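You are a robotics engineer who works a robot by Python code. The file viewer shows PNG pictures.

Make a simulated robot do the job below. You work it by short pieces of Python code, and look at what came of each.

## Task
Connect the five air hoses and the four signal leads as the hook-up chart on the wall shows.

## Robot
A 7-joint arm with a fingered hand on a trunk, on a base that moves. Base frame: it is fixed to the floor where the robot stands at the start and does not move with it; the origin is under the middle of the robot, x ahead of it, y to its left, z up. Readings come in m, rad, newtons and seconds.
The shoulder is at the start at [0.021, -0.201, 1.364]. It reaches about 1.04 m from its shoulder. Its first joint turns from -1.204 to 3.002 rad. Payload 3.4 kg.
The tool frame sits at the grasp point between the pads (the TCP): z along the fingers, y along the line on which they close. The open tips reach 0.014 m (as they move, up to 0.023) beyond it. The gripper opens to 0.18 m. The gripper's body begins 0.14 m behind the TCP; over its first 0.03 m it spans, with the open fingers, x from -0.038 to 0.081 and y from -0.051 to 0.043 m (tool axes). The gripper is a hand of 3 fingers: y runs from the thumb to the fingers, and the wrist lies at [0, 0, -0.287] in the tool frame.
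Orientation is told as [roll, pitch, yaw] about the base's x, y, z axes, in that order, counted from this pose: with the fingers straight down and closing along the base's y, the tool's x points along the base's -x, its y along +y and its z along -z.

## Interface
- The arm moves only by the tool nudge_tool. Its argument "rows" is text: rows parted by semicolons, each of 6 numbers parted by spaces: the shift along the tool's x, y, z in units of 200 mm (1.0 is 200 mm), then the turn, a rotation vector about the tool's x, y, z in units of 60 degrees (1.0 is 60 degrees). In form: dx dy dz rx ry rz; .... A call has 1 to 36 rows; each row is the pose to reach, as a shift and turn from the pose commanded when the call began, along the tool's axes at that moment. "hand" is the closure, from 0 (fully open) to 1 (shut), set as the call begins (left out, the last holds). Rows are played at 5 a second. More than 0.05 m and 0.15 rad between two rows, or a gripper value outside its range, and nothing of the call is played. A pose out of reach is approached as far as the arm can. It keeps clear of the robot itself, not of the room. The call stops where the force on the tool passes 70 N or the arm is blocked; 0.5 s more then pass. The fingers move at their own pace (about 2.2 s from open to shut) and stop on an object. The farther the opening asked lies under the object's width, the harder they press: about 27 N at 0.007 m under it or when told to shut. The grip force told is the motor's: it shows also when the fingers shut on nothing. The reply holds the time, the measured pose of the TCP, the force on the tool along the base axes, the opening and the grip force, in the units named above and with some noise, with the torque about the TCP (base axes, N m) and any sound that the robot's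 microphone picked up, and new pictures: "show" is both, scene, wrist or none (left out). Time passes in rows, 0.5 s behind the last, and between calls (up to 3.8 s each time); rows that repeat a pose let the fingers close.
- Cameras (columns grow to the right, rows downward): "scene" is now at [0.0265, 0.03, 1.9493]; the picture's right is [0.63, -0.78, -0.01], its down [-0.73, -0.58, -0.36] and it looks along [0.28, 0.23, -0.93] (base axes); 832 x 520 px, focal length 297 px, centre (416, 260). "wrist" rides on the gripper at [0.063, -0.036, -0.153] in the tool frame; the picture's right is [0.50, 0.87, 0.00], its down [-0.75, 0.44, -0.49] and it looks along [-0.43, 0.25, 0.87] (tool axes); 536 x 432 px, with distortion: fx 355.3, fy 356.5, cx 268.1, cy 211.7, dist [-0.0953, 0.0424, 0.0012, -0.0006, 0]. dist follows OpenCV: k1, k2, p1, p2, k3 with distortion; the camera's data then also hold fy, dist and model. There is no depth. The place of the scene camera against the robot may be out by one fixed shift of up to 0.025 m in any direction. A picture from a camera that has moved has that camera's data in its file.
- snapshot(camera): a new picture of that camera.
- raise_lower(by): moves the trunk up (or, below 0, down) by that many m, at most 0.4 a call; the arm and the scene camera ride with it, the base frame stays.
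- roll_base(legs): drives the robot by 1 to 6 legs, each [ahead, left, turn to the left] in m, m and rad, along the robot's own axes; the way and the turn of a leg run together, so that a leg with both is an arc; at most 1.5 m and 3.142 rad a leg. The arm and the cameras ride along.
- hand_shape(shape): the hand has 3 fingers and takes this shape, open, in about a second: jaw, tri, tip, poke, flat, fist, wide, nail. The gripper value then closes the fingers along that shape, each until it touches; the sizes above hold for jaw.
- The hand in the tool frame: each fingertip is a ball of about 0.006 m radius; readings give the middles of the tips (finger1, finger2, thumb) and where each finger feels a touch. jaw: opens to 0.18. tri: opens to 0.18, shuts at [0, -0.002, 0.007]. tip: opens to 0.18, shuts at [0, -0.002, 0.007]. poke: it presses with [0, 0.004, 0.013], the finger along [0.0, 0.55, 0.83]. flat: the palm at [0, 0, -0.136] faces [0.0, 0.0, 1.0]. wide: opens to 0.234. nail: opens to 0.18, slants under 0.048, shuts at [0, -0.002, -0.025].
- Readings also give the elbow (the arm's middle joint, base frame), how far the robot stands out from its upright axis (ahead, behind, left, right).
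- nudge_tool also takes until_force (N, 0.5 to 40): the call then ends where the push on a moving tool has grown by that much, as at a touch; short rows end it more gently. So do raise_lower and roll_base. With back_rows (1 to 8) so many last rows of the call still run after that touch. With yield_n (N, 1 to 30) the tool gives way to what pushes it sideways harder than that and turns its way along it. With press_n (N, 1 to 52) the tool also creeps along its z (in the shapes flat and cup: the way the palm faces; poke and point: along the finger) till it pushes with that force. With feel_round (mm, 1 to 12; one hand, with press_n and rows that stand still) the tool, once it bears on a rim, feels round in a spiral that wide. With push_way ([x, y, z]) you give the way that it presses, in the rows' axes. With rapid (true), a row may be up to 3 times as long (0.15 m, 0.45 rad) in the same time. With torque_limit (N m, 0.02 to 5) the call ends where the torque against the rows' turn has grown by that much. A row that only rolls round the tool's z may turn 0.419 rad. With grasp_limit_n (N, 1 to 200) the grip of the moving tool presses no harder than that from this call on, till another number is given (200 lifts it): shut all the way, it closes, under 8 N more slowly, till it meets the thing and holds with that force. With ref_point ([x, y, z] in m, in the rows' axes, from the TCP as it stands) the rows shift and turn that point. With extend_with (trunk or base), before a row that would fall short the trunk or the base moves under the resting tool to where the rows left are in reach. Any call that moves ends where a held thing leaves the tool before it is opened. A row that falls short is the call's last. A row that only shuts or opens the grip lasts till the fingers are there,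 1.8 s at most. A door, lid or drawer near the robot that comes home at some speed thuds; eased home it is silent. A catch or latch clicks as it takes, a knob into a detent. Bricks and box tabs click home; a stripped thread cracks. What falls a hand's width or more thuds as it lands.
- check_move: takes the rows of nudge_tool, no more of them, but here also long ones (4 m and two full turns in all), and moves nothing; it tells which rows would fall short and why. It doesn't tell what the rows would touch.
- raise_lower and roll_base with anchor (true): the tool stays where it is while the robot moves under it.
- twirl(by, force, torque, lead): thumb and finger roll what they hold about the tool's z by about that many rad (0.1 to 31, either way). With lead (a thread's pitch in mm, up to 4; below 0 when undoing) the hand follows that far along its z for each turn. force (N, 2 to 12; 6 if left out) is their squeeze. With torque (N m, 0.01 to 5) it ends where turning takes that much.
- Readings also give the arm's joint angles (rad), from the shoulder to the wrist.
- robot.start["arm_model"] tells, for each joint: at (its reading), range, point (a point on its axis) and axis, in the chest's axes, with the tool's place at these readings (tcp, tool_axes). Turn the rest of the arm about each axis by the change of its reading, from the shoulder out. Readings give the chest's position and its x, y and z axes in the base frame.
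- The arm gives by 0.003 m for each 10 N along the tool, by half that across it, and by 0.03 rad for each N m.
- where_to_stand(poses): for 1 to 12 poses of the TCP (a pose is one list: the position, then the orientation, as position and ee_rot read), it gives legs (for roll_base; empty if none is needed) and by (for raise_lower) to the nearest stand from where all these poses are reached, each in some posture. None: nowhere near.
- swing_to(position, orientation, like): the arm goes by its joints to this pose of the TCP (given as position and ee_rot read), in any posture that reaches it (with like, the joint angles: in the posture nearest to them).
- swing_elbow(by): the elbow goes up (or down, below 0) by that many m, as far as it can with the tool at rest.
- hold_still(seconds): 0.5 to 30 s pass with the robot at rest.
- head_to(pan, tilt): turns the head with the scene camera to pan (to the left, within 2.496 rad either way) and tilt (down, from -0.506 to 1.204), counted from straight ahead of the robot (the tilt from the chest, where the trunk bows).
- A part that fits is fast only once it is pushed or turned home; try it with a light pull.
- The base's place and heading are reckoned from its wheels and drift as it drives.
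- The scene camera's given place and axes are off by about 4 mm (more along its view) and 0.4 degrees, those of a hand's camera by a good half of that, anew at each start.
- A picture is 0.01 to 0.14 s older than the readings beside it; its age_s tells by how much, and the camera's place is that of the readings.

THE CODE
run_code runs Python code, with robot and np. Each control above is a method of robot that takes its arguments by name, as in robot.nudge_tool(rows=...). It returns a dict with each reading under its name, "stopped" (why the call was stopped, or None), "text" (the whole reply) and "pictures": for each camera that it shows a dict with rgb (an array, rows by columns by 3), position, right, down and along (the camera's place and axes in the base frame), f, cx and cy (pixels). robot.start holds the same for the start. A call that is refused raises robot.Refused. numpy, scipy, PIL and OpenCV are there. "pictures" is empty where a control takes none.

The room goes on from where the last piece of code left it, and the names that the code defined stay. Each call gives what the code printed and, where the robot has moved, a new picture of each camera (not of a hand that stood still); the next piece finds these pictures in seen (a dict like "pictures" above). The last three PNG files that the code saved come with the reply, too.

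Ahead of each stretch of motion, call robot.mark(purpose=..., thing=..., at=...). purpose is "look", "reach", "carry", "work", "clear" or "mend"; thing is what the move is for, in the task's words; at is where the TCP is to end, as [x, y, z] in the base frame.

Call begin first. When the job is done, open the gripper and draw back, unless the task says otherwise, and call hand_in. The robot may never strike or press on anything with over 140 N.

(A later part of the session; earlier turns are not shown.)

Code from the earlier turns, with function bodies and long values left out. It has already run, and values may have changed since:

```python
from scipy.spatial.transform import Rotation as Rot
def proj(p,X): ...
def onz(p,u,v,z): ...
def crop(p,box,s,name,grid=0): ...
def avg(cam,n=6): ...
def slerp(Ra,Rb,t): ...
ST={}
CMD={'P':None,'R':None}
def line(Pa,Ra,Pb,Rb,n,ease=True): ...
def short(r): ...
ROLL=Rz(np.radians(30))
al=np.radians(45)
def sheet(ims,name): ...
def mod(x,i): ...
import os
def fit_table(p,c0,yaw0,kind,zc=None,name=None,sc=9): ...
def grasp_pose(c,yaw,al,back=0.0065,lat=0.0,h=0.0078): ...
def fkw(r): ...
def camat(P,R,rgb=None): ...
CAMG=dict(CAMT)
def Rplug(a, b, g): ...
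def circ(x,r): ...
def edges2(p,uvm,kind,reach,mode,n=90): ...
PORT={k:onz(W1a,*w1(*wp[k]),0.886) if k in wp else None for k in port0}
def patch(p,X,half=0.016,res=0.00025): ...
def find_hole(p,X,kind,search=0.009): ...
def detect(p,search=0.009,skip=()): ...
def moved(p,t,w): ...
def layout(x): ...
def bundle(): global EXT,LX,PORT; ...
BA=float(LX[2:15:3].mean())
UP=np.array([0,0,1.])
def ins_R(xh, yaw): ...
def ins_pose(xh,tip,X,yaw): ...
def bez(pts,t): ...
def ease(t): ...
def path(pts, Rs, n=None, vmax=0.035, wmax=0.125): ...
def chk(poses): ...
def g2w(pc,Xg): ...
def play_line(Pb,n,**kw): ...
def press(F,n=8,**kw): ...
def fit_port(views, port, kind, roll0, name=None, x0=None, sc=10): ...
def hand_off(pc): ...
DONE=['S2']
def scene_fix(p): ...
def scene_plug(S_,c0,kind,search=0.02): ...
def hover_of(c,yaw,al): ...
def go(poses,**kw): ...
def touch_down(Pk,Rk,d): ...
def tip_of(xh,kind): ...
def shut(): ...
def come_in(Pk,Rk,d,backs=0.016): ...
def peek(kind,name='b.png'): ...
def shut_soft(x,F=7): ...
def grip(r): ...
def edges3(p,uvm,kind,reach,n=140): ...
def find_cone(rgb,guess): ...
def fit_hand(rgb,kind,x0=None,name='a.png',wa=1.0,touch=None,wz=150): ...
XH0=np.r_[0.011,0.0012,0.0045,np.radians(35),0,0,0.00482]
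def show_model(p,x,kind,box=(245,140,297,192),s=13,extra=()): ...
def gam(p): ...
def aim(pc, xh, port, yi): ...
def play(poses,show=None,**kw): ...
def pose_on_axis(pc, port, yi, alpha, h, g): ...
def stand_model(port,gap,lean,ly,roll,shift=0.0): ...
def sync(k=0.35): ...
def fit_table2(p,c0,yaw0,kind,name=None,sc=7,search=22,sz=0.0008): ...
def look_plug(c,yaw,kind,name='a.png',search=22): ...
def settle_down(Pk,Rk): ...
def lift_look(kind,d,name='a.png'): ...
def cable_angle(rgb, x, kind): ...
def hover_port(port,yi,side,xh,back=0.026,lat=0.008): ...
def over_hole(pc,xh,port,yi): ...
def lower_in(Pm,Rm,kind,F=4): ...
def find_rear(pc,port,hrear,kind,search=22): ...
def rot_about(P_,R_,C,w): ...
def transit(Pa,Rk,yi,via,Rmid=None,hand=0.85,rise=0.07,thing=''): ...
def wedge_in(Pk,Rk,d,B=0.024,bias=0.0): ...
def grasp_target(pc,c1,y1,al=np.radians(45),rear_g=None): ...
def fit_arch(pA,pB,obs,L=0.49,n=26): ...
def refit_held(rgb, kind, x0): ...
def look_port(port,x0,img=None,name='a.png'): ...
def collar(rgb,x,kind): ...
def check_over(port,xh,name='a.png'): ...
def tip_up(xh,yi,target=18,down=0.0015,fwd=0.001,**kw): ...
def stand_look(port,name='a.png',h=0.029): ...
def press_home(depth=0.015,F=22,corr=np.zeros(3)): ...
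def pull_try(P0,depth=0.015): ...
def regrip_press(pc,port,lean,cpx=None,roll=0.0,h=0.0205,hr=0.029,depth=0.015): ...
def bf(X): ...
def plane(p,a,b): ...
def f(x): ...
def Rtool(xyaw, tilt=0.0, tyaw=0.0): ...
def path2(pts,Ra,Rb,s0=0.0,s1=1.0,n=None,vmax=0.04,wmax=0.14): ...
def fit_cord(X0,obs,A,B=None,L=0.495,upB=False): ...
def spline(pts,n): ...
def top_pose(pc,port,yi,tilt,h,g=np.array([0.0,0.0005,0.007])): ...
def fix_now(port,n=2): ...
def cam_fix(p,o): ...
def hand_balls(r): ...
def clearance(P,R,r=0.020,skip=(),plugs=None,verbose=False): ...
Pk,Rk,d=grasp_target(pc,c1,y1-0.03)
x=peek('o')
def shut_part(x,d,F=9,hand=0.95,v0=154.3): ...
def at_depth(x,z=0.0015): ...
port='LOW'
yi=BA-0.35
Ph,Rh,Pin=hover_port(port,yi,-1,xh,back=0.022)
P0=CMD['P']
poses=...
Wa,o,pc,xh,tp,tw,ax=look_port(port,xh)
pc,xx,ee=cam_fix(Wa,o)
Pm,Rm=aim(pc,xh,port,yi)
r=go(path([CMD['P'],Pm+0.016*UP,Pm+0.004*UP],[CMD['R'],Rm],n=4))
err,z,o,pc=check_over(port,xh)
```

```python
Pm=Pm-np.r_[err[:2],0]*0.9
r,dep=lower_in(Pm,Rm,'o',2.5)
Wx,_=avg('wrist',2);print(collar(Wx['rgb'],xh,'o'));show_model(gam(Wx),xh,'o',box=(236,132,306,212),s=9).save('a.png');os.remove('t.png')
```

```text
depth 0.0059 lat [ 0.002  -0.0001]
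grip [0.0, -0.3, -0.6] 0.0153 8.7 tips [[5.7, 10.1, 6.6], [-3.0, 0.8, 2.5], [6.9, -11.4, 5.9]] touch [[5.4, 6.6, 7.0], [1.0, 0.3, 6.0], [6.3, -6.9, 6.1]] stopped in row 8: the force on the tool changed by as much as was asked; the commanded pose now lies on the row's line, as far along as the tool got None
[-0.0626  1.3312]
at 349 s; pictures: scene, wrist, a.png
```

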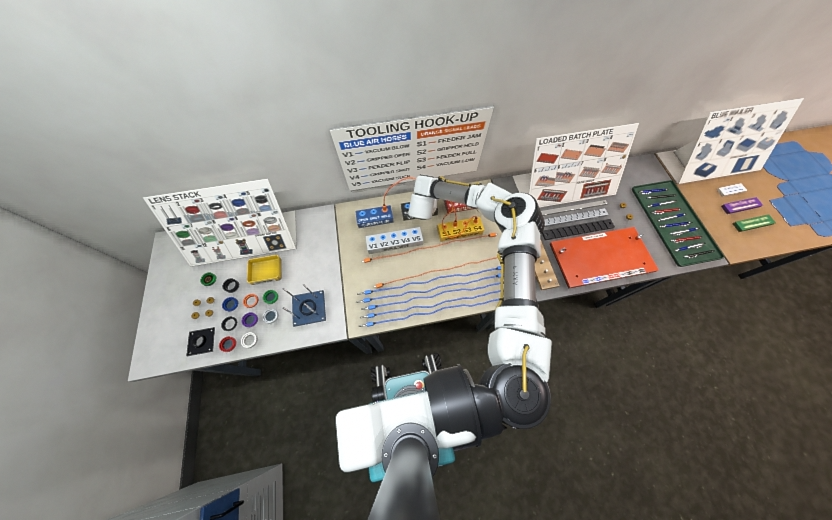

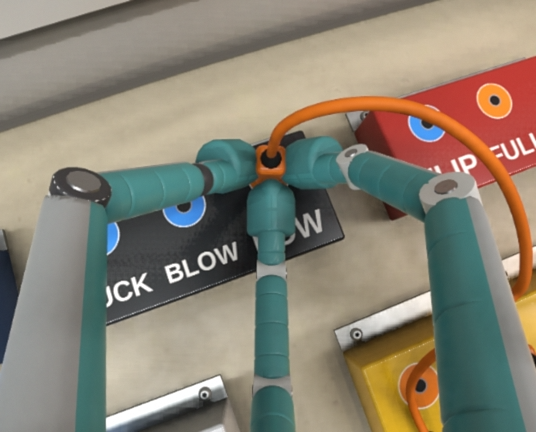

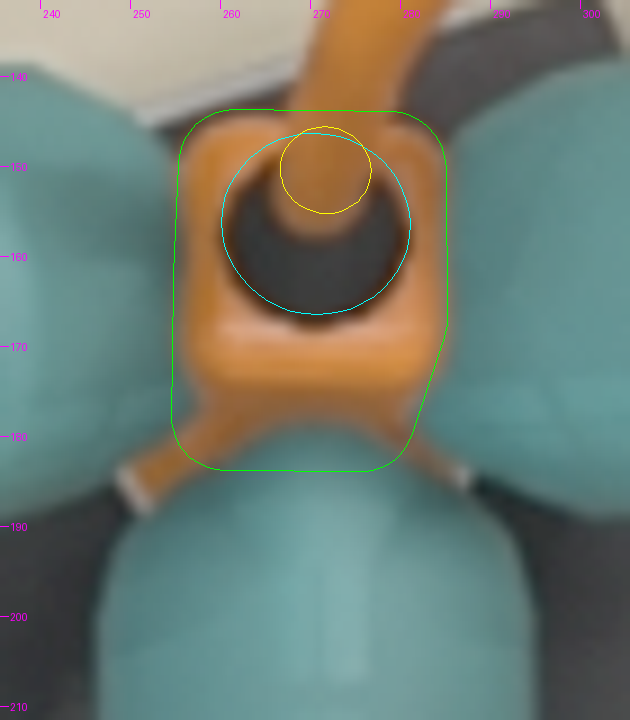

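```python
pc,o=fix_now(port,3);print(list(o))
Pv,Gv=hand_off(pc);print('TCP',Pv-PORT[port],'meas',ST['P']-PORT[port],'cmd',CMD['P']-PORT[port])
r=ST['r'];print(r['text'])
for nm,t,tc in zip(('f1','f2','th'),r['fingertips'],r['touch']): print(nm,(g2w(pc,ROLL@t)-PORT[port]).round(4),(g2w(pc,ROLL@tc)-PORT[port]).round(4))
print(clearance(Pv,Gv@ROLL,0.0055))
x3,tp3,e,n1_,n2_=refit_held(pc['rgb'],'o',xh);print(x3[:3],np.degrees(x3[3:6]),e,n1_,g2w(pc,tp3)-PORT[port],g2w(pc,x3[:3])-PORT[port])
ring=PORT[port]+np.c_[circ(0,0.0034)[:,1:],np.zeros(48)];big=PORT[port]+np.c_[circ(0,0.0113)[:,1:],np.zeros(48)]
show_model(gam(pc),x3,'o',box=(236,132,306,212),s=9,extra=[('hull',proj(pc,ring),(255,255,255)),('hull',proj(pc,big),(255,0,255)),('pts',proj(CAMG,tp3),(255,0,0))]).save('a.png');os.remove('t.png')
```

```text
['S1', 'FULL']
TCP [-0.0107  0.0038  0.0221] meas [-0.0109  0.0029  0.0225] cmd [-0.0128  0.0031  0.0225]
time: 348.6
position: [0.8326, 0.1706, 0.9142]
ee_rot: [-0.345, 0.61, 2.292]
force: [0.0, -0.3, -0.6]
torque: [0.03, -0.02, 0.02]
width: 0.0153
gripper_force: 8.7
shape: jaw
fingertips: [[0.01, 0.0059, 0.0066], [-0.0022, 0.0022, 0.0025], [0.0003, -0.0133, 0.0059]]
touch: [[0.008, 0.003, 0.007], [0.001, -0.0002, 0.006], [0.002, -0.0091, 0.0061]]
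joint angles: [1.609, 0.452, -2.161, 1.194, -2.133, 0.873, 0.449]
elbow: [0.4586, 0.0126, 1.3529]
joints allow a turn about the tool's z of: [3.142, -3.491]
trunk travel left (down, up): [-0.461, 0.081]
robot x, y, heading: [0.0378, 0.307, 0.13]
stands out: [0.792, 0.265, 0.258, 0.436]
chest position: [0.0449, 0.302, 1.3565]
chest axes: [[0.992, 0.1261, -0.0071], [-0.126, 0.992, 0.0036], [0.0075, -0.0027, 1.0]]
head pan, tilt: [-0.199, 1.15]
stopped in row 8: the force on the tool changed by as much as was asked; the commanded pose now lies on the row's line, as far along as the tool got
f1 [-0.0047 -0.0081  0.021 ] [-0.0038 -0.0047  0.0204]
f2 [-0.0116  0.003   0.0183] [-0.0064  0.0023  0.018 ]
th [0.0008 0.0128 0.0213] [-0.0006  0.0085  0.021 ]
(0.0044, 'f2 thimble / block')
[0.0141 0.0011 0.0011] [35.6692 -3.7216  0.1488] 0.43545963045635405 17 [ 0.0028  0.0005 -0.0058] [0.0005 0.0004 0.0301]
at 349 s; pictures: a.png
```

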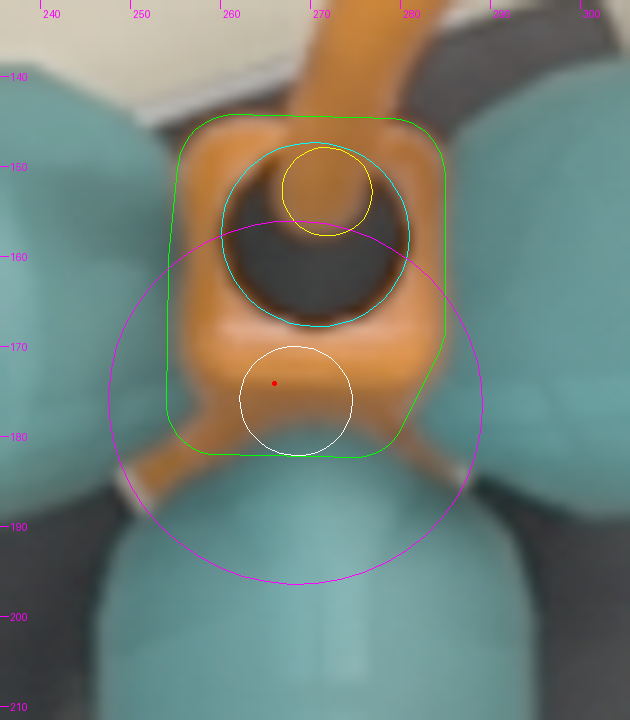

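```python
def press_direct(corr,depth=0.013,F=16.5,hand=0.952):
    P0=CMD['P']+corr;R_=CMD['R'];z0=ST['P'].copy()
    r=play([(P0-0.001*UP,R_)]+[(P0-depth*s*UP,R_) for s in (0.35,0.7,1.0)],hand=hand,grasp_limit_n=F);grip(r);print('sunk',((ST['P']-z0)*1000).round(1));return r,P0
robot.mark(purpose='work',thing='press the plug home in VACUUM LOW',at=list(ST['P']-0.003*UP))
r,Pp=press_direct(np.array([0.0014,-0.0004,0]))
print(r['text'].split('\n')[-3:])
Wx,_=avg('wrist',2);crop(gam(Wx),(220,115,320,215),9,'a.png',10)
```

```text
grip [-3.3, 0.9, 9.0] 0.0153 17.3 tips [[6.3, 9.3, 6.0], [-1.4, 0.9, 2.0], [6.0, -10.5, 5.9]] touch [[5.9, 7.0, 5.5], [0.3, -0.9, 9.0], [5.8, -6.5, 6.1]] None snap
sunk [-0.5 -0.5 -8.1]
['chest axes: [[0.992, 0.1261, -0.005], [-0.1261, 0.992, 0.0027], [0.0053, -0.0021, 1.0]]', 'head pan, tilt: [-0.199, 1.15]', 'heard: snap']
at 350 s; pictures: scene, wrist, a.png
```

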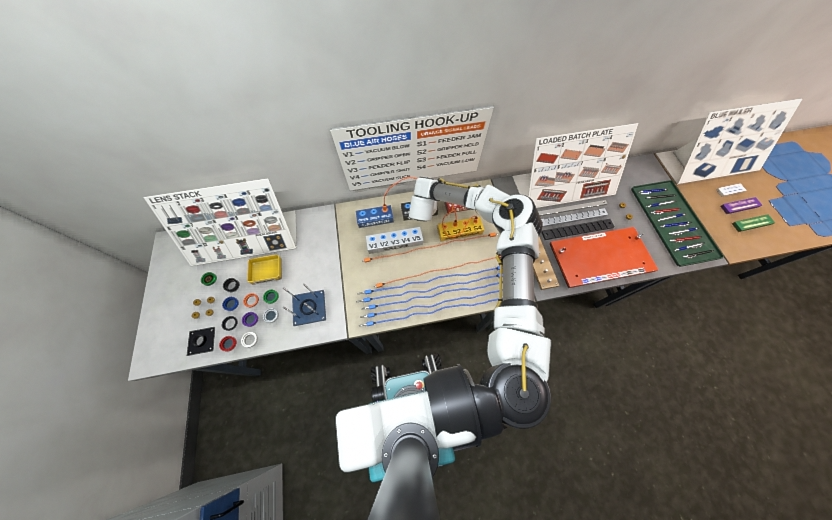

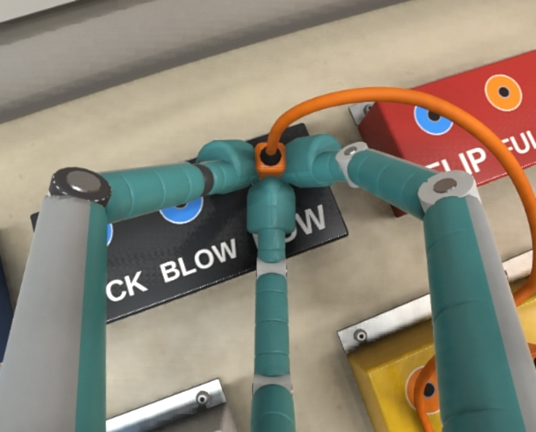

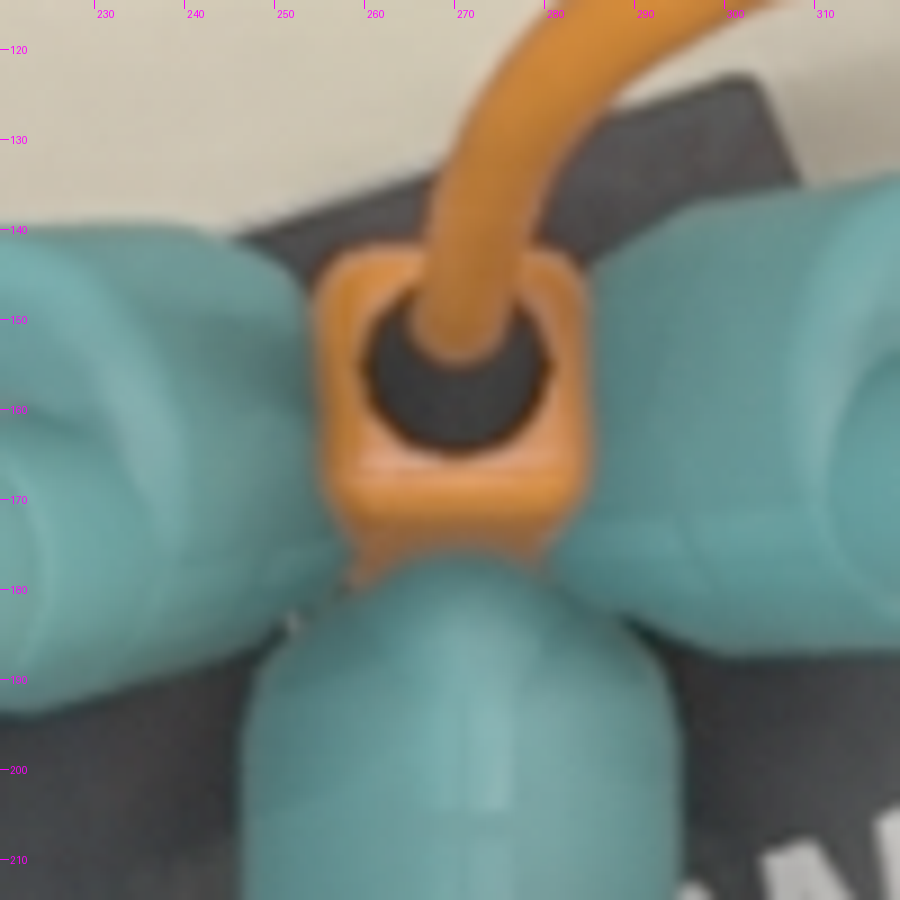

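```python
def pull_check(over=0.0035):
    R_=CMD['R'];z0=ST['P'].copy();fz=max(ST['r']['force'][2],0)
    Pn=CMD['P']+fz/1.65*0.001*UP
    r=play([(Pn,R_),(Pn+over*UP,R_)],grasp_limit_n=11);grip(r);print('rose',((ST['P']-z0)*1000).round(1));return r,Pn
r,Pn=pull_check()
```

```text
grip [-0.9, 0.7, -2.3] 0.0143 11.0 tips [[5.6, 10.4, 7.3], [-2.0, -0.2, 3.8], [6.4, -11.2, 6.2]] touch [[4.4, 5.8, 6.6], [0.4, 0.3, 8.5], [6.2, -7.2, 5.1]] None None
rose [0.  0.2 1.5]
at 351 s; pictures: scene, wrist
```

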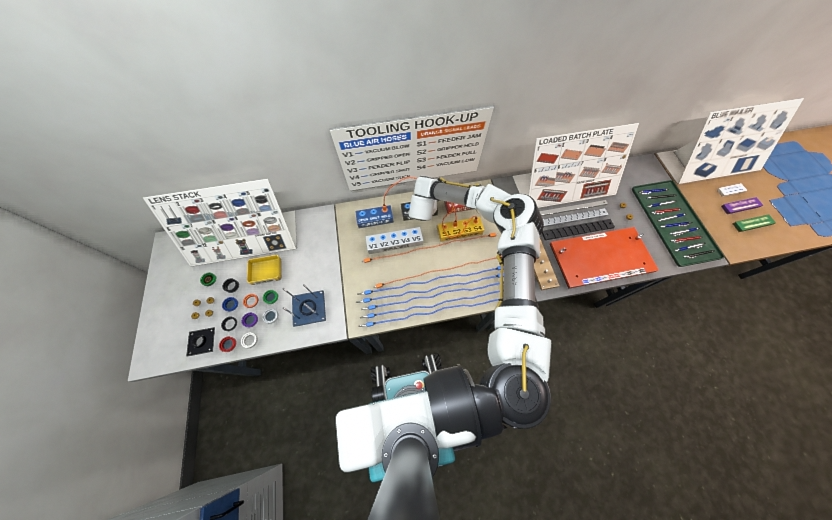

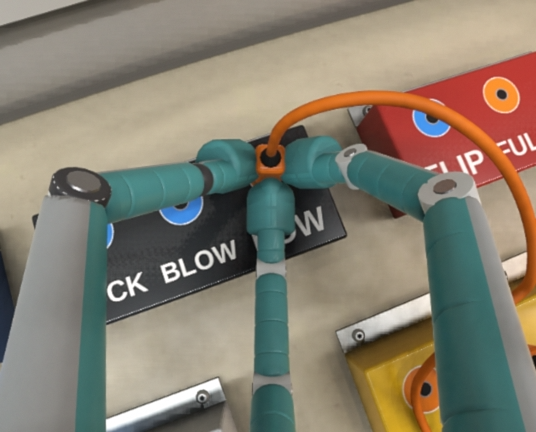

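```python
DONE.append('LOW')
R_=CMD['R'];dd=np.array([np.cos(yi),np.sin(yi),0])
c=np.array([0.586,-0.138,0.857]);yaw=-1.44
Pa,Rk,Pk=hover_of(c,yaw,al)
Pe=np.array([0.66,0.19,0.985]);Rb=Rtool(0.2,np.radians(25),-0.3)
poses=[(Pn,R_),(Pn+0.002*UP-0.002*dd,R_)]+path2([Pn+0.002*UP-0.002*dd,Pn+0.03*UP-0.04*dd,Pn+0.04*UP-0.10*dd,Pe],R_,Rb,0.45,1.0,vmax=0.04)
print(len(poses),[clearance(*p) for p in poses[:6]])
robot.mark(purpose='clear',thing='plug in VACUUM LOW',at=list(Pe))
r=go(poses,hand=0.85);sync();grip(r)
Sx,_=avg('scene',3);S_=scene_fix(Sx);crop(gam(Sx),(340,160,530,330),7,'a.png',10)
```

```text
19 [(-0.0112, 'f2 thimble / block'), (-0.0099, 'f2 thimble / block'), (-0.0077, 'f2 thimble / block'), (-0.0046, 'f2 thimble / block'), (-0.0009, 'f2 thimble / block'), (0.0046, 'f2 thimble / block')]
grip [-1.0, 0.1, 0.3] 0.0264 0.1 tips [[9.8, 17.3, 7.2], [-21.0, -0.5, 6.7], [9.6, -17.0, 7.9]] touch [] None None
at 355 s; pictures: scene, wrist, a.png
```

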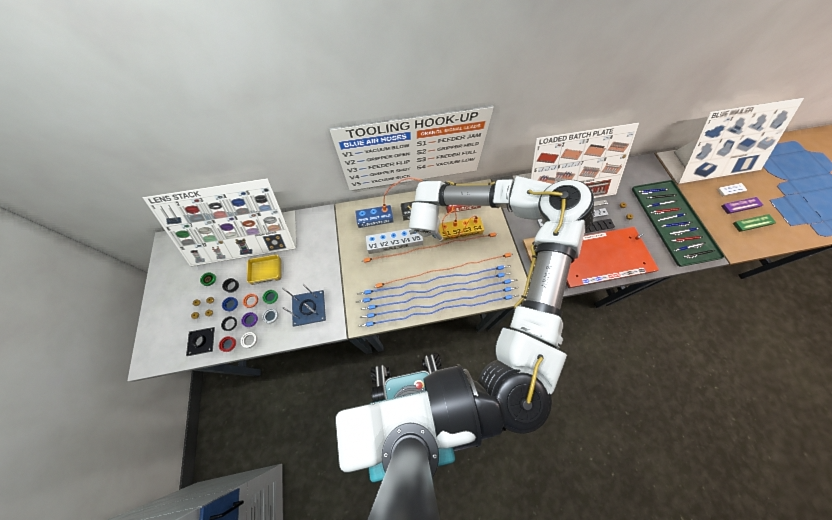

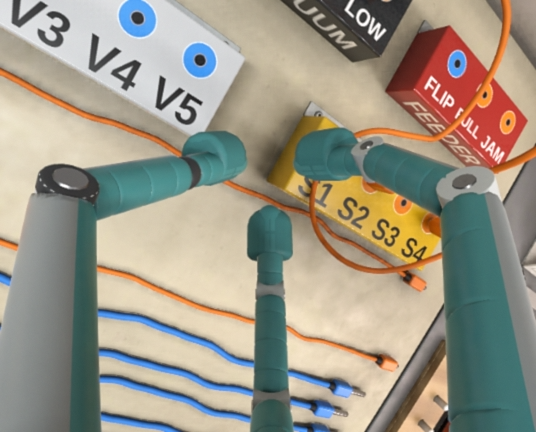

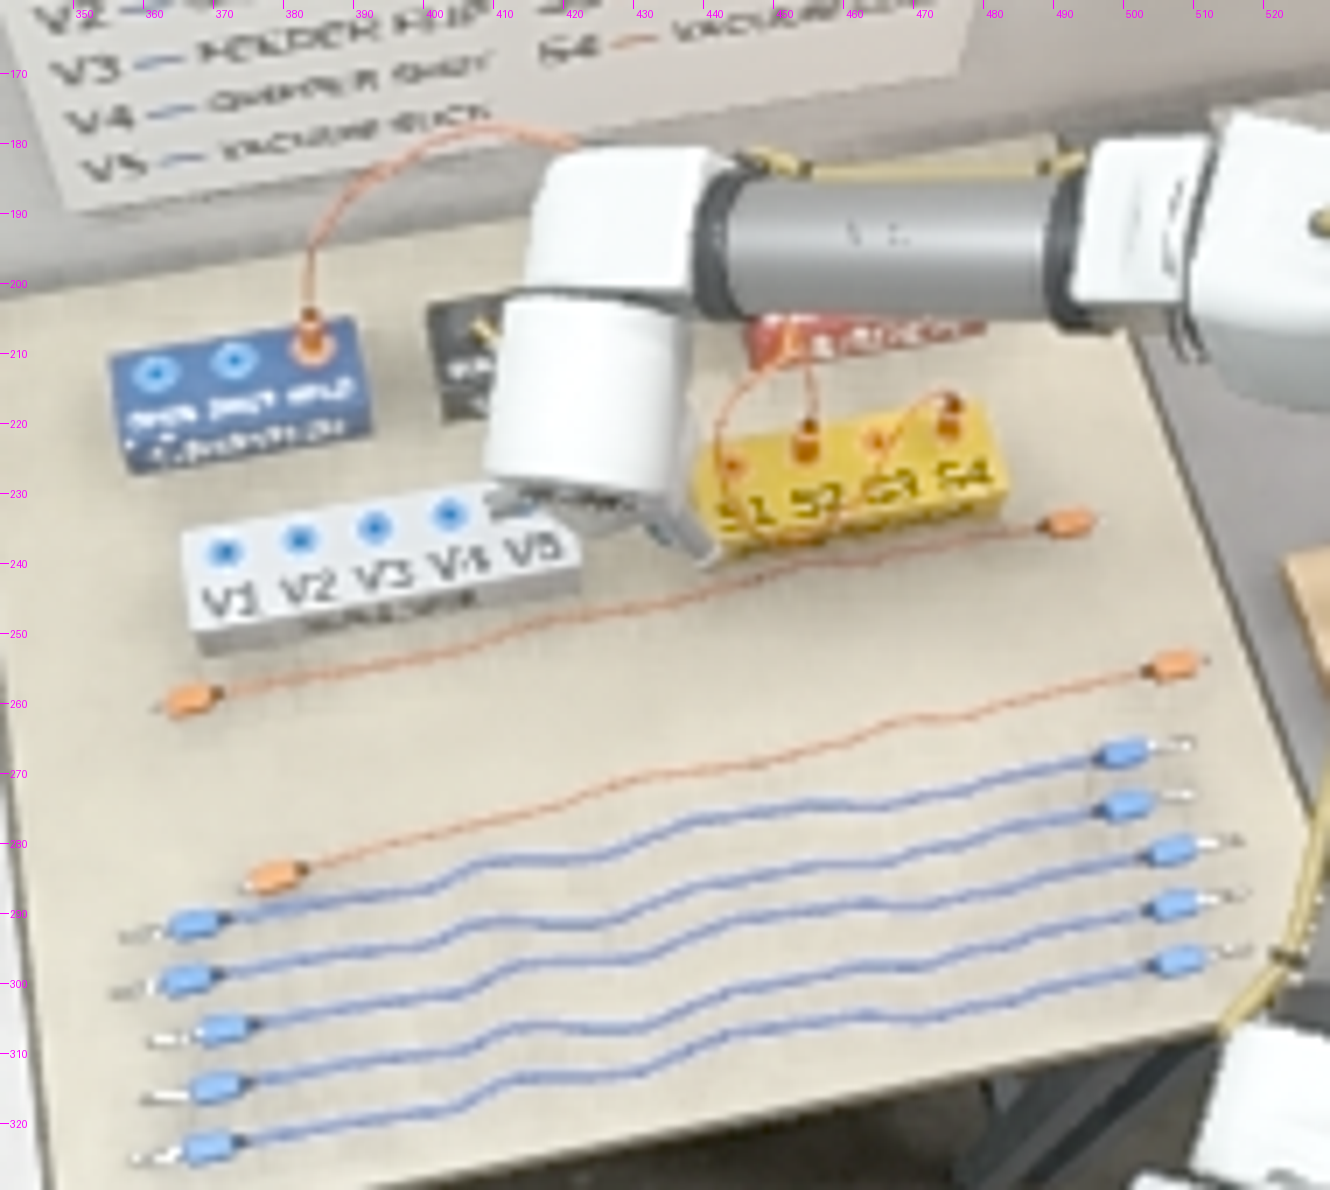

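```python
c,yy,sz=scene_plug(S_,np.array([0.586,-0.138]),'o',0.02);print(c,yy-np.pi/2)
Pa,Rk,Pk=hover_of(c,yaw,al)
P0=CMD['P'].copy()
poses=path2([P0,np.array([0.58,0.12,1.0]),Pa+[-0.01,0.08,0.05],Pa],CMD['R'],Rk,0.0,0.9,vmax=0.045,wmax=0.145)
robot.mark(purpose='reach',thing='right plug of the signal lead for S3',at=list(Pk))
print(len(poses),chk(poses+[(Pk,Rk)]));r=go(poses);sync();print(short(r))
pc,c1,y1=look_plug(c,yaw,'o',search=25)
```

```text
[ 0.586  -0.1296  0.857 ] -1.3321865244687545
14 every row is in reach
time: 358.6
position: [0.5858, -0.1128, 0.9048]
ee_rot: [0.459, -0.658, -2.12]
force: [0.4, 0.4, 0.3]
torque: [-0.01, 0.0, -0.02]
width: 0.0264
gripper_force: 0.1
fingertips: [[0.0171, 0.0101, 0.0072], [-0.0184, 0.0101, 0.0067], [-0.0002, -0.0195, 0.0079]]
joint angles: [1.604, 0.843, -2.203, 1.567, -2.115, 1.541, -1.723]
joints allow a turn about the tool's z of: [5.061, -1.222]
plug [ 0.5847 -0.1312  0.8568] -1.432 res 0.11 61 ports []
at 359 s; pictures: scene, wrist, a.png
```

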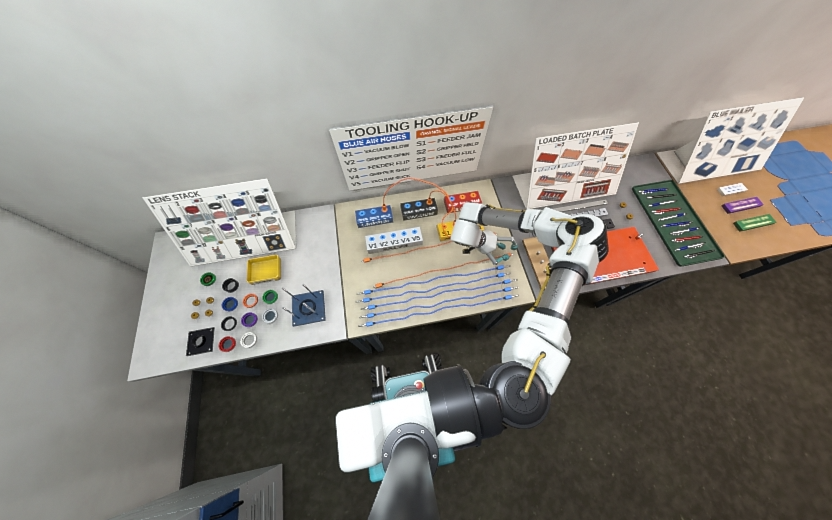

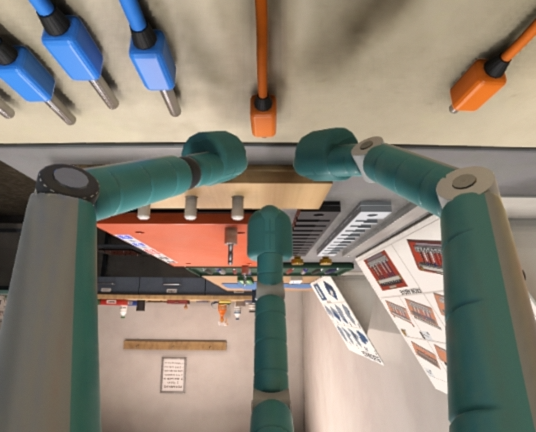

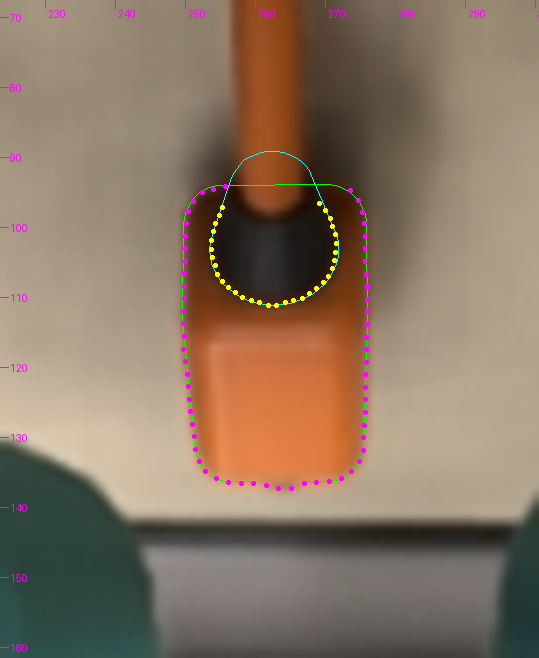

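```python
RG=np.array([0.0142,0.0012,0.0038])
def lift2(kind,d,name='a.png',zr=-0.001):
    P0=CMD['P'].copy();R_=CMD['R']
    r=play([(P0+h*UP-0.15*h*d,R_) for h in (0.004,0.011,0.020,0.030)]);grip(r)
    if r['stopped']: raise RuntimeError(r['stopped'])
    Wb,_=avg('wrist',3);x0=XH0.copy();x0[0]=0.0135;x0[2]=zr
    xh,tp,*e_=fit_hand(Wb['rgb'],kind,x0,name,wz=2000);print('held',xh[:3],np.degrees(xh[3:6]).round(1),tp,e_);return xh,Wb
Pk,Rk,d=grasp_target(pc,c1,y1,rear_g=RG)
r,off=settle_down(Pk,Rk)
x=peek('o')
if abs(off[2])<0.0035 and abs(x[1]-0.0012)<0.003:
    r=shut_part(x,d,v0=155.3)
    robot.mark(purpose='carry',thing='signal lead plug to S3',at=list(PORT['S3']+0.025*UP))
    xh,Wb=lift2('o',d)
```

```text
stop stopped in row 6:  of 6 off [-0.0001  0.0016 -0.001 ] [None, None, [0.0032, -0.021, 0.0142]]
before shut: rear [0.0122 0.0029 0.0064] [45.3 -0.4 -0.5] 0.12 120 34
shift [ 0.002  -0.0021  0.    ]
grip [-0.5, 0.2, 0.7] 0.0142 6.2 tips [[4.6, 11.9, 7.2], [-4.6, 1.2, 4.4], [6.3, -10.1, 5.6]] touch [[4.2, 8.0, 7.7], [-2.3, -0.3, 9.6], [5.5, -5.9, 5.9]] None None
grip [-0.2, 0.2, 0.1] 0.0087 9.4 tips [[3.7, 4.0, 5.1], [-4.0, 0.8, 5.6], [2.6, -5.4, 4.5]] touch [] stopped in row 4: the held thing left the tool; the commanded pose is now the measured one None
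Traceback (most recent call last):
  File "code151", line 15, in <module>
    xh,Wb=lift2('o',d)
          ~~~~~^^^^^^^
  File "code151", line 6, in lift2
    if r['stopped']: raise RuntimeError(r['stopped'])
                     ^^^^^^^^^^^^^^^^^^^^^^^^^^^^^^^^
RuntimeError: stopped in row 4: the held thing left the tool; the commanded pose is now the measured one
at 365 s; pictures: scene, wrist, b.png
```

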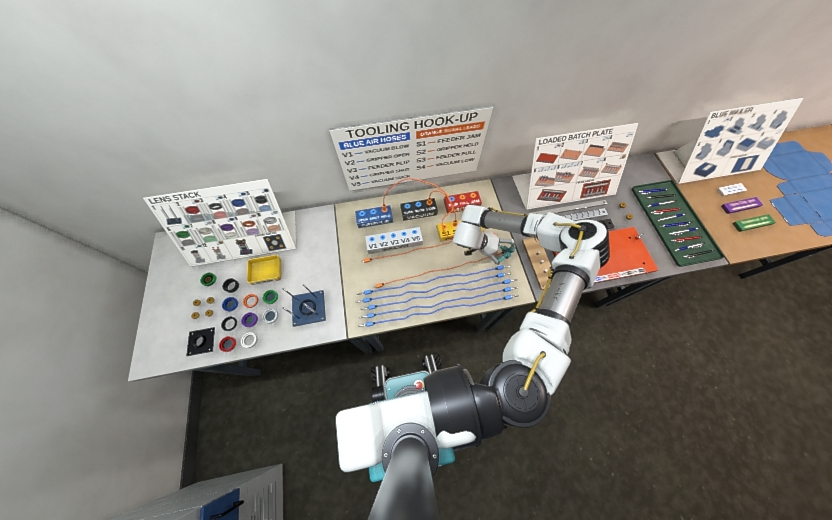

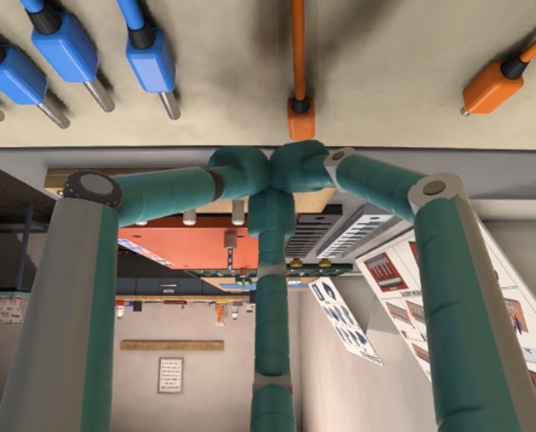

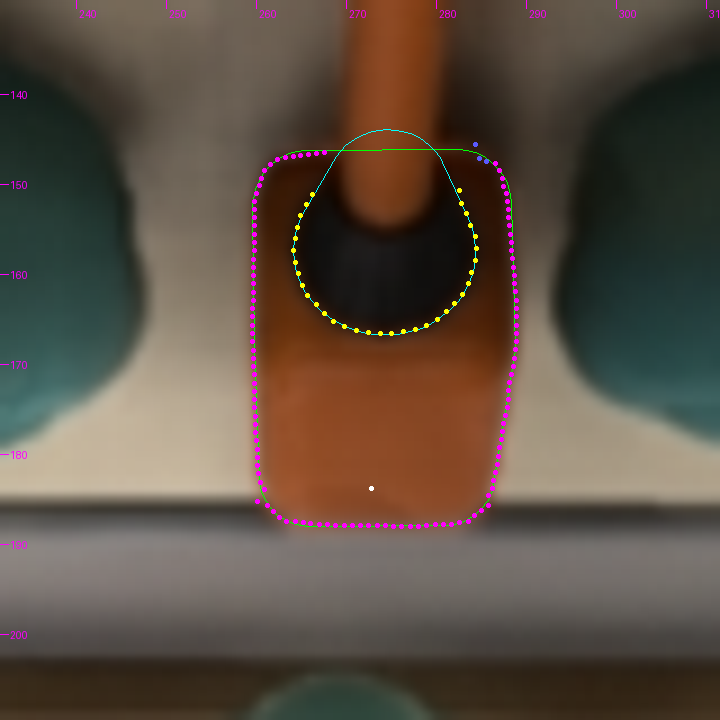

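```python
def margin(r,al_):
    t=r.get('touch') or []
    if len(t)<3 or any(a is None for a in t): return None
    t=[ROLL@a for a in t];v=(t[0]+t[2])/2-t[1];return round(float((v[0]*np.cos(al_)+v[2]*np.sin(al_))*1000),1)
def shut_part(x,d,F=9,hand=0.95,v0=154.3,down=0.004):
    P0=CMD['P'].copy();R_=CMD['R'];G=R_@ROLL.T
    v=proj(CAMG,x[:3])[0][1];fw=np.clip((v-v0)/0.87*0.001,-0.005,0.005)
    sh=G[:,1]*(x[1]-0.0012)+d*fw;print('shift',sh)
    if np.linalg.norm(sh)>0.0012: play([(P0+sh,R_)])
    r=play([(P0+sh-h*down*UP,R_) for h in (0.55,0.9,1,1,1)],hand=hand,grasp_limit_n=F)
    grip(r);print('margin',margin(r,np.radians(43)));return r
sync();Wx,_=avg('wrist',3)
c=onz(Wx,301,104,0.857)+0.013*d
pc,c1,y1=look_plug(c,yaw,'o',search=15)
Pk,Rk,d=grasp_target(pc,c1,y1)
robot.mark(purpose='mend',thing='right plug of the signal lead for S3',at=list(Pk))
P0=CMD['P'].copy()
poses=[(P0,CMD['R'])]+line(P0,CMD['R'],Pk+0.016*UP,Rk,2,False)
r=play(poses,hand=0.85)
r,off=settle_down(Pk,Rk)
x=peek('o')
r=shut_part(x,d)
```

```text
plug [ 0.6032 -0.1282  0.8564] -1.318 res 0.13 55 ports []
stop stopped in row 6:  of 6 off [-0.0017 -0.0004 -0.0004] [None, None, [0.0044, -0.0207, 0.0137]]
before shut: rear [0.0141 0.0016 0.0039] [45.  -0.1 -0.1] 0.12 120 34
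shift [ 0.0007 -0.0012  0.    ]
grip [-0.1, 0.1, 4.1] 0.0158 8.6 tips [[4.6, 12.2, 6.2], [-8.2, -0.7, 5.1], [5.4, -9.8, 5.6]] touch [[4.3, 8.3, 6.4], [-8.0, -0.2, 12.8], [5.7, -5.5, 6.6]] None None
margin 5.2
at 371 s; pictures: scene, wrist, a.png, b.png
```

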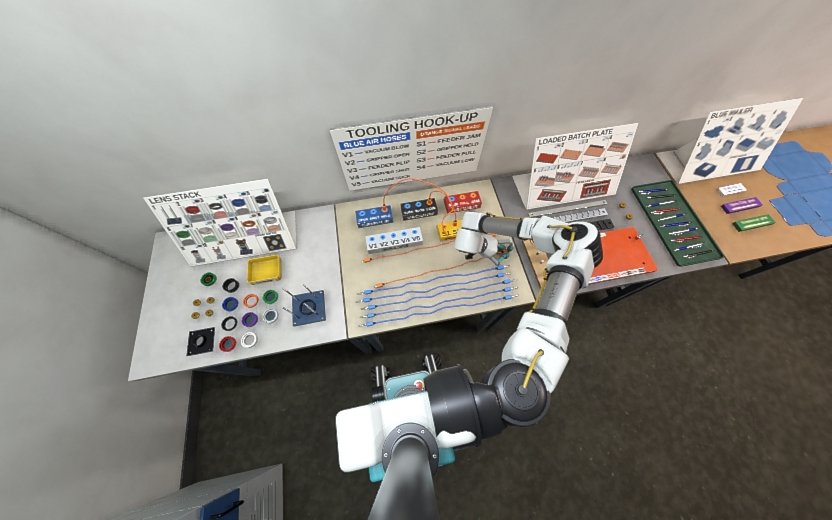

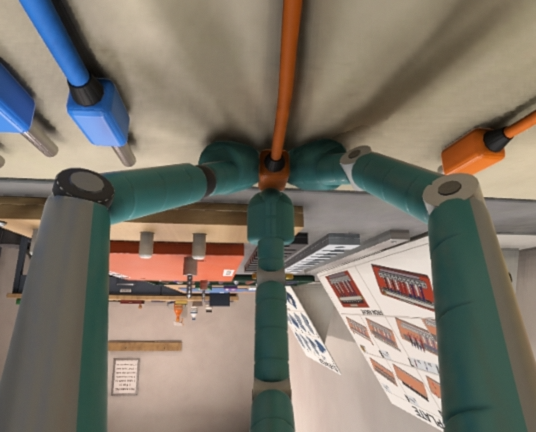

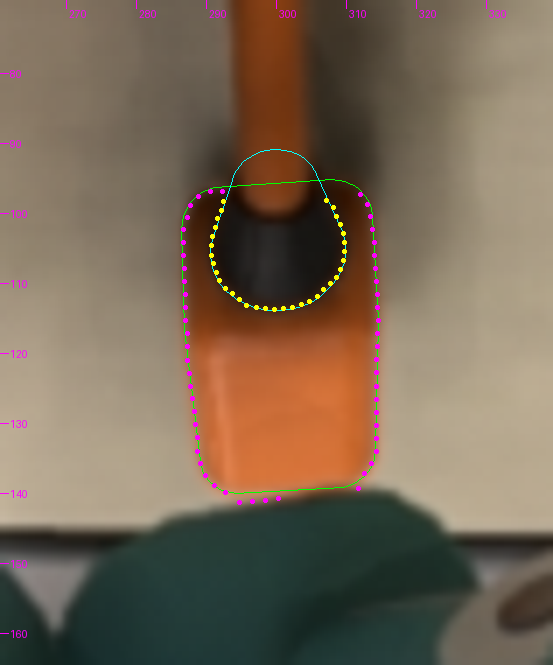

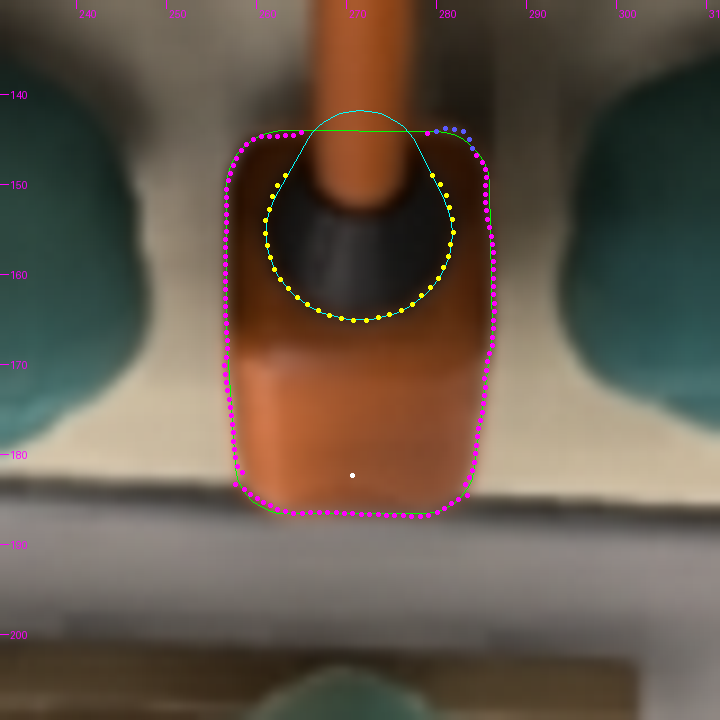

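```python
robot.mark(purpose='carry',thing='signal lead plug to S3',at=list(PORT['S3']+0.025*UP))
xh,Wb=lift2('o',d);print('margin',margin(ST['r'],xh[3]))
port='S3'
for yi in (BA+1.1,BA+0.7,BA+0.35,BA):
    Ph,Rh,Pin=hover_port(port,yi,1,xh);print(round(yi-BA,2),clearance(Pin+0.002*UP,Rh,0.0125,plugs=DONE),clearance(Ph,Rh,0.0125))
Sx,_=avg('scene',2);crop(gam(Sx),(410,160,530,270),9,'b.png',10)
```

```text
grip [-0.2, -0.5, -0.4] 0.014 6.3 tips [[6.9, 12.1, 7.3], [-7.9, 0.6, 4.6], [5.9, -10.0, 7.1]] touch [[5.7, 7.8, 6.7], [-2.7, -0.2, 9.1], [6.3, -6.3, 7.1]] None None
held [ 0.0132  0.0014 -0.001 ] [37.   0.1 -1.5] [-0.0085  0.0015  0.0277] [np.float64(0.2721580564616062), 46, 36]
margin 5.6
1.1 (-0.0024, 'f2 thimble / block') (0.0062, 'f1 thimble / S4 collar')
0.7 (-0.0024, 'f2 thimble / block') (0.0148, 'f1 thimble / S4 collar')
0.35 (-0.0024, 'f2 thimble / block') (0.0219, 'f2 thimble / block')
0.0 (-0.0024, 'f2 thimble / block') (0.0203, 'th thimble / S2')
at 372 s; pictures: scene, wrist, a.png, b.png
```

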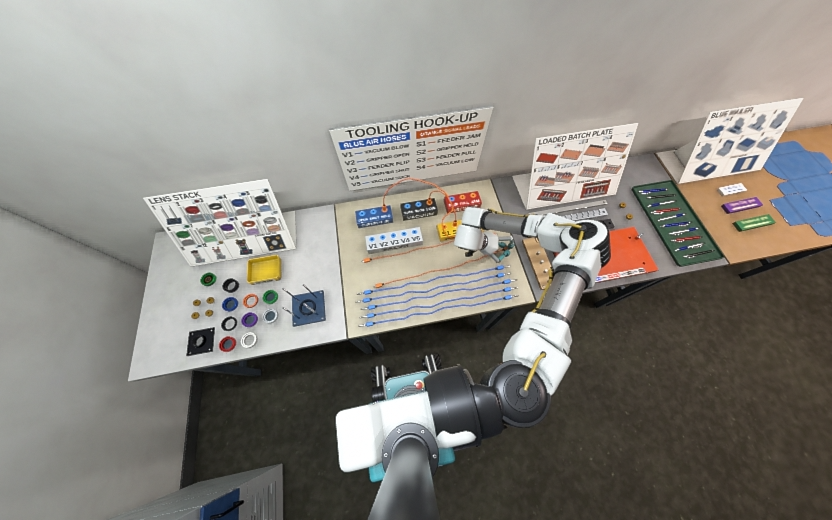

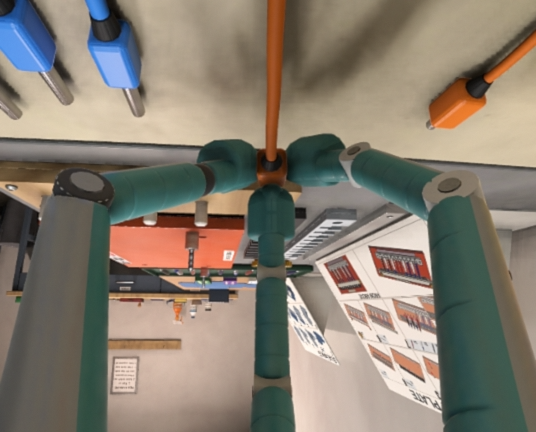

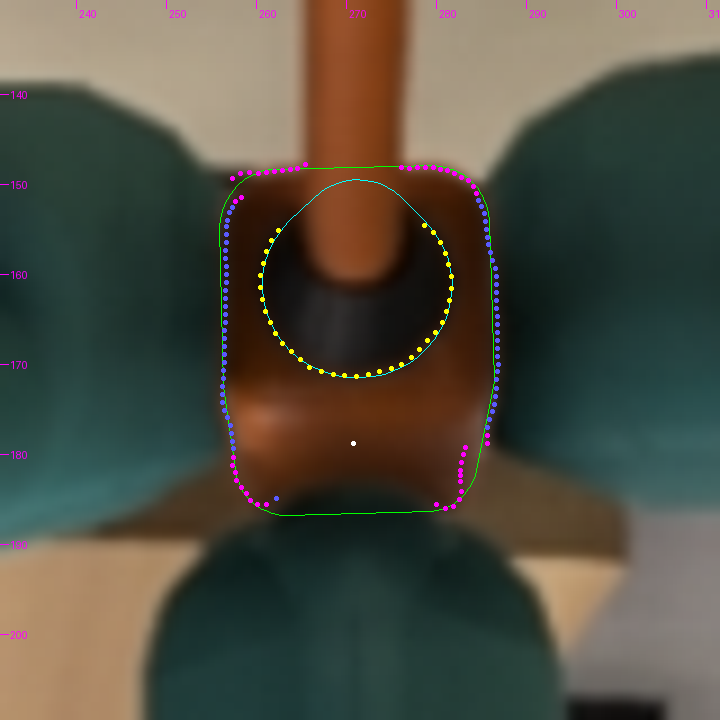

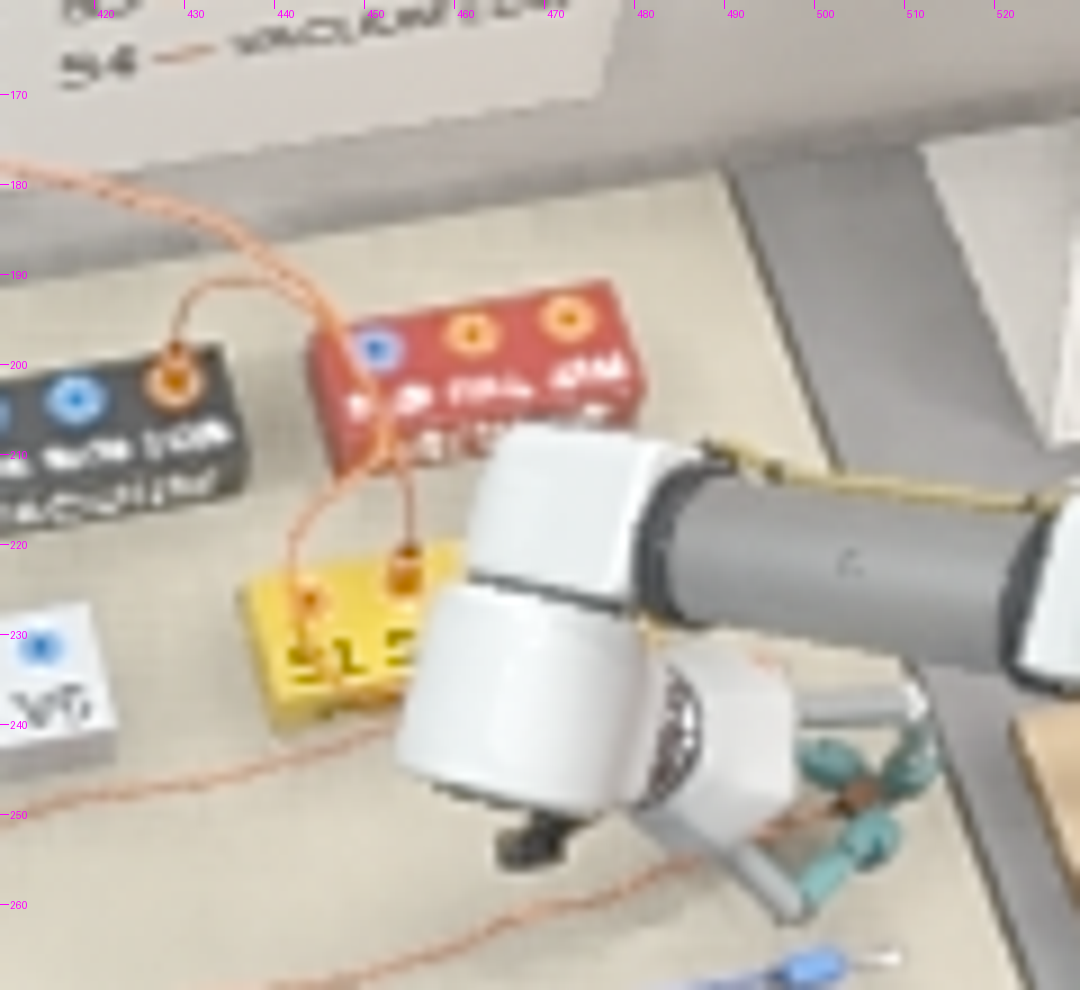

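```python
yi=BA+0.4
Ph,Rh,Pin=hover_port(port,yi,1,xh,back=0.024,lat=0.006)
P0=CMD['P'].copy();dd=np.array([np.cos(yi),np.sin(yi),0])
pts=[P0,[0.625,-0.155,0.935],[0.655,-0.165,0.965],[0.665,-0.11,0.975],Ph-0.04*dd+0.015*UP,Ph]
ps=spline(pts,20);R0_=CMD['R'];poses=[(p,slerp(R0_,Rh,float(np.clip((i-1)/16,0,1)))) for i,p in enumerate(ps)]
print(max(Rot.from_matrix(b[1]@a[1].T).magnitude() for a,b in zip(poses[:-1],poses[1:])),min(clearance(*p,r=0.0125) for p in poses),[round(float(np.linalg.norm(p[0]-[0.492,0.403,0.857])),3) for p in poses[:10]])
r=go(poses);sync();grip(r);print('margin',margin(r,xh[3]))
Wa,o,pc,xh,tp,tw,ax=look_port(port,xh)
```

```text
0.11603195577641257 (0.02, 'f1 thimble / S4') [0.54, 0.547, 0.556, 0.567, 0.579, 0.592, 0.6, 0.596, 0.58, 0.557]
grip [-0.3, 0.8, 0.1] 0.0147 3.4 tips [[5.8, 12.5, 6.8], [-8.3, 0.0, 4.9], [5.9, -10.0, 7.1]] touch [[5.8, 7.3, 7.5], None, [5.4, -5.7, 7.4]] None None
margin None
in hand [ 0.0127  0.0023 -0.0009] [38.2 -1.6 -0.1] res 0.31 30 27 | ports ['S1', 'JAM'] [-0.0009  0.0004  0.0006  0.0004  0.0003  0.0008] 0.03 
 tip-port [-0.0234 -0.0073  0.0133] axis [-0.0319  0.0156 -0.9994]
at 377 s; pictures: scene, wrist, a.png
```

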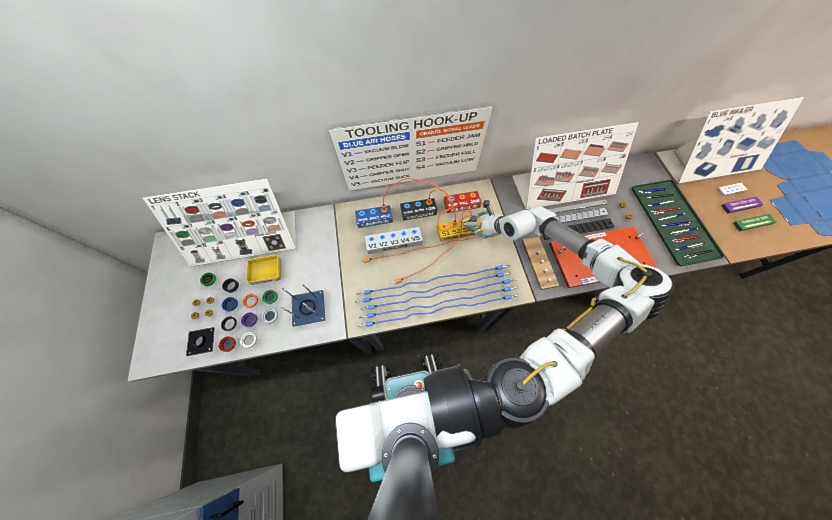

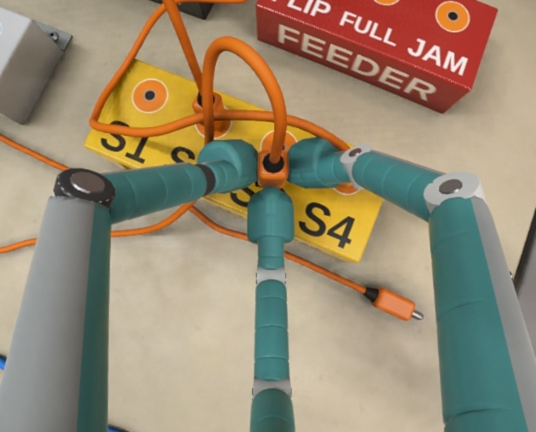

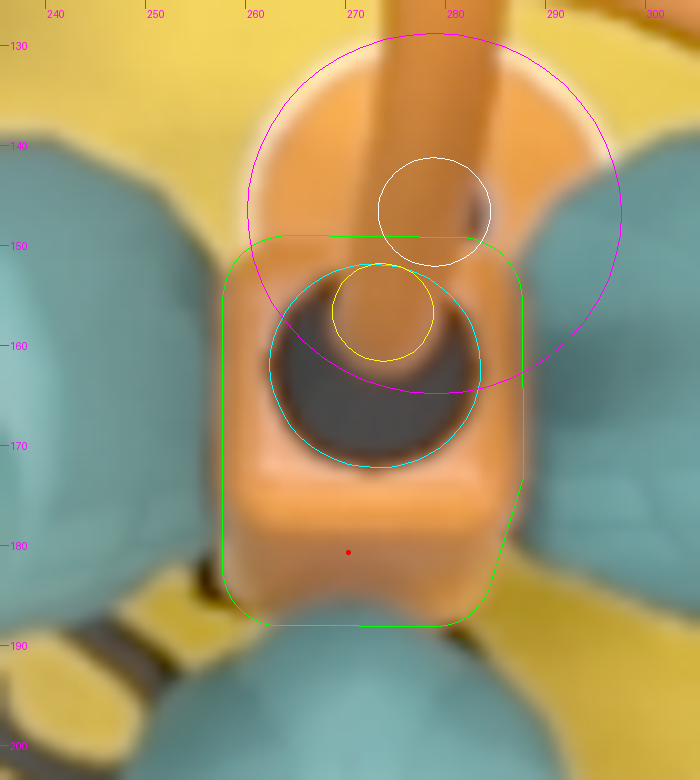

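```python
o['S3']=np.array([278.8,147.8]);pc,xx,ee=cam_fix(Wa,o);print(list(o),xx,ee)
Pm,Rm=aim(pc,xh,port,yi)
r=go(path([CMD['P'],Pm+0.014*UP,Pm+0.004*UP],[CMD['R'],Rm],n=4));grip(r)
err,z,o,pc=check_over(port,xh)
```

```text
['S1', 'JAM'] [-0.0009  0.0004  0.0006  0.0004  0.0003  0.0008] 0.030596110857743497
grip [-0.6, 0.6, 0.9] 0.0128 6.1 tips [[3.9, 13.5, 6.3], [-5.7, -0.4, 5.0], [5.9, -10.1, 5.8]] touch [[4.8, 9.2, 7.1], [-2.5, 0.3, 8.7], [4.8, -5.0, 7.2]] None None
over hole: err [-0.0019 -0.0006  0.0055] collar shift px [2.8  2.23] ports ['S1', 'FULL', 'JAM'] 0.05
at 378 s; pictures: scene, wrist, a.png
```

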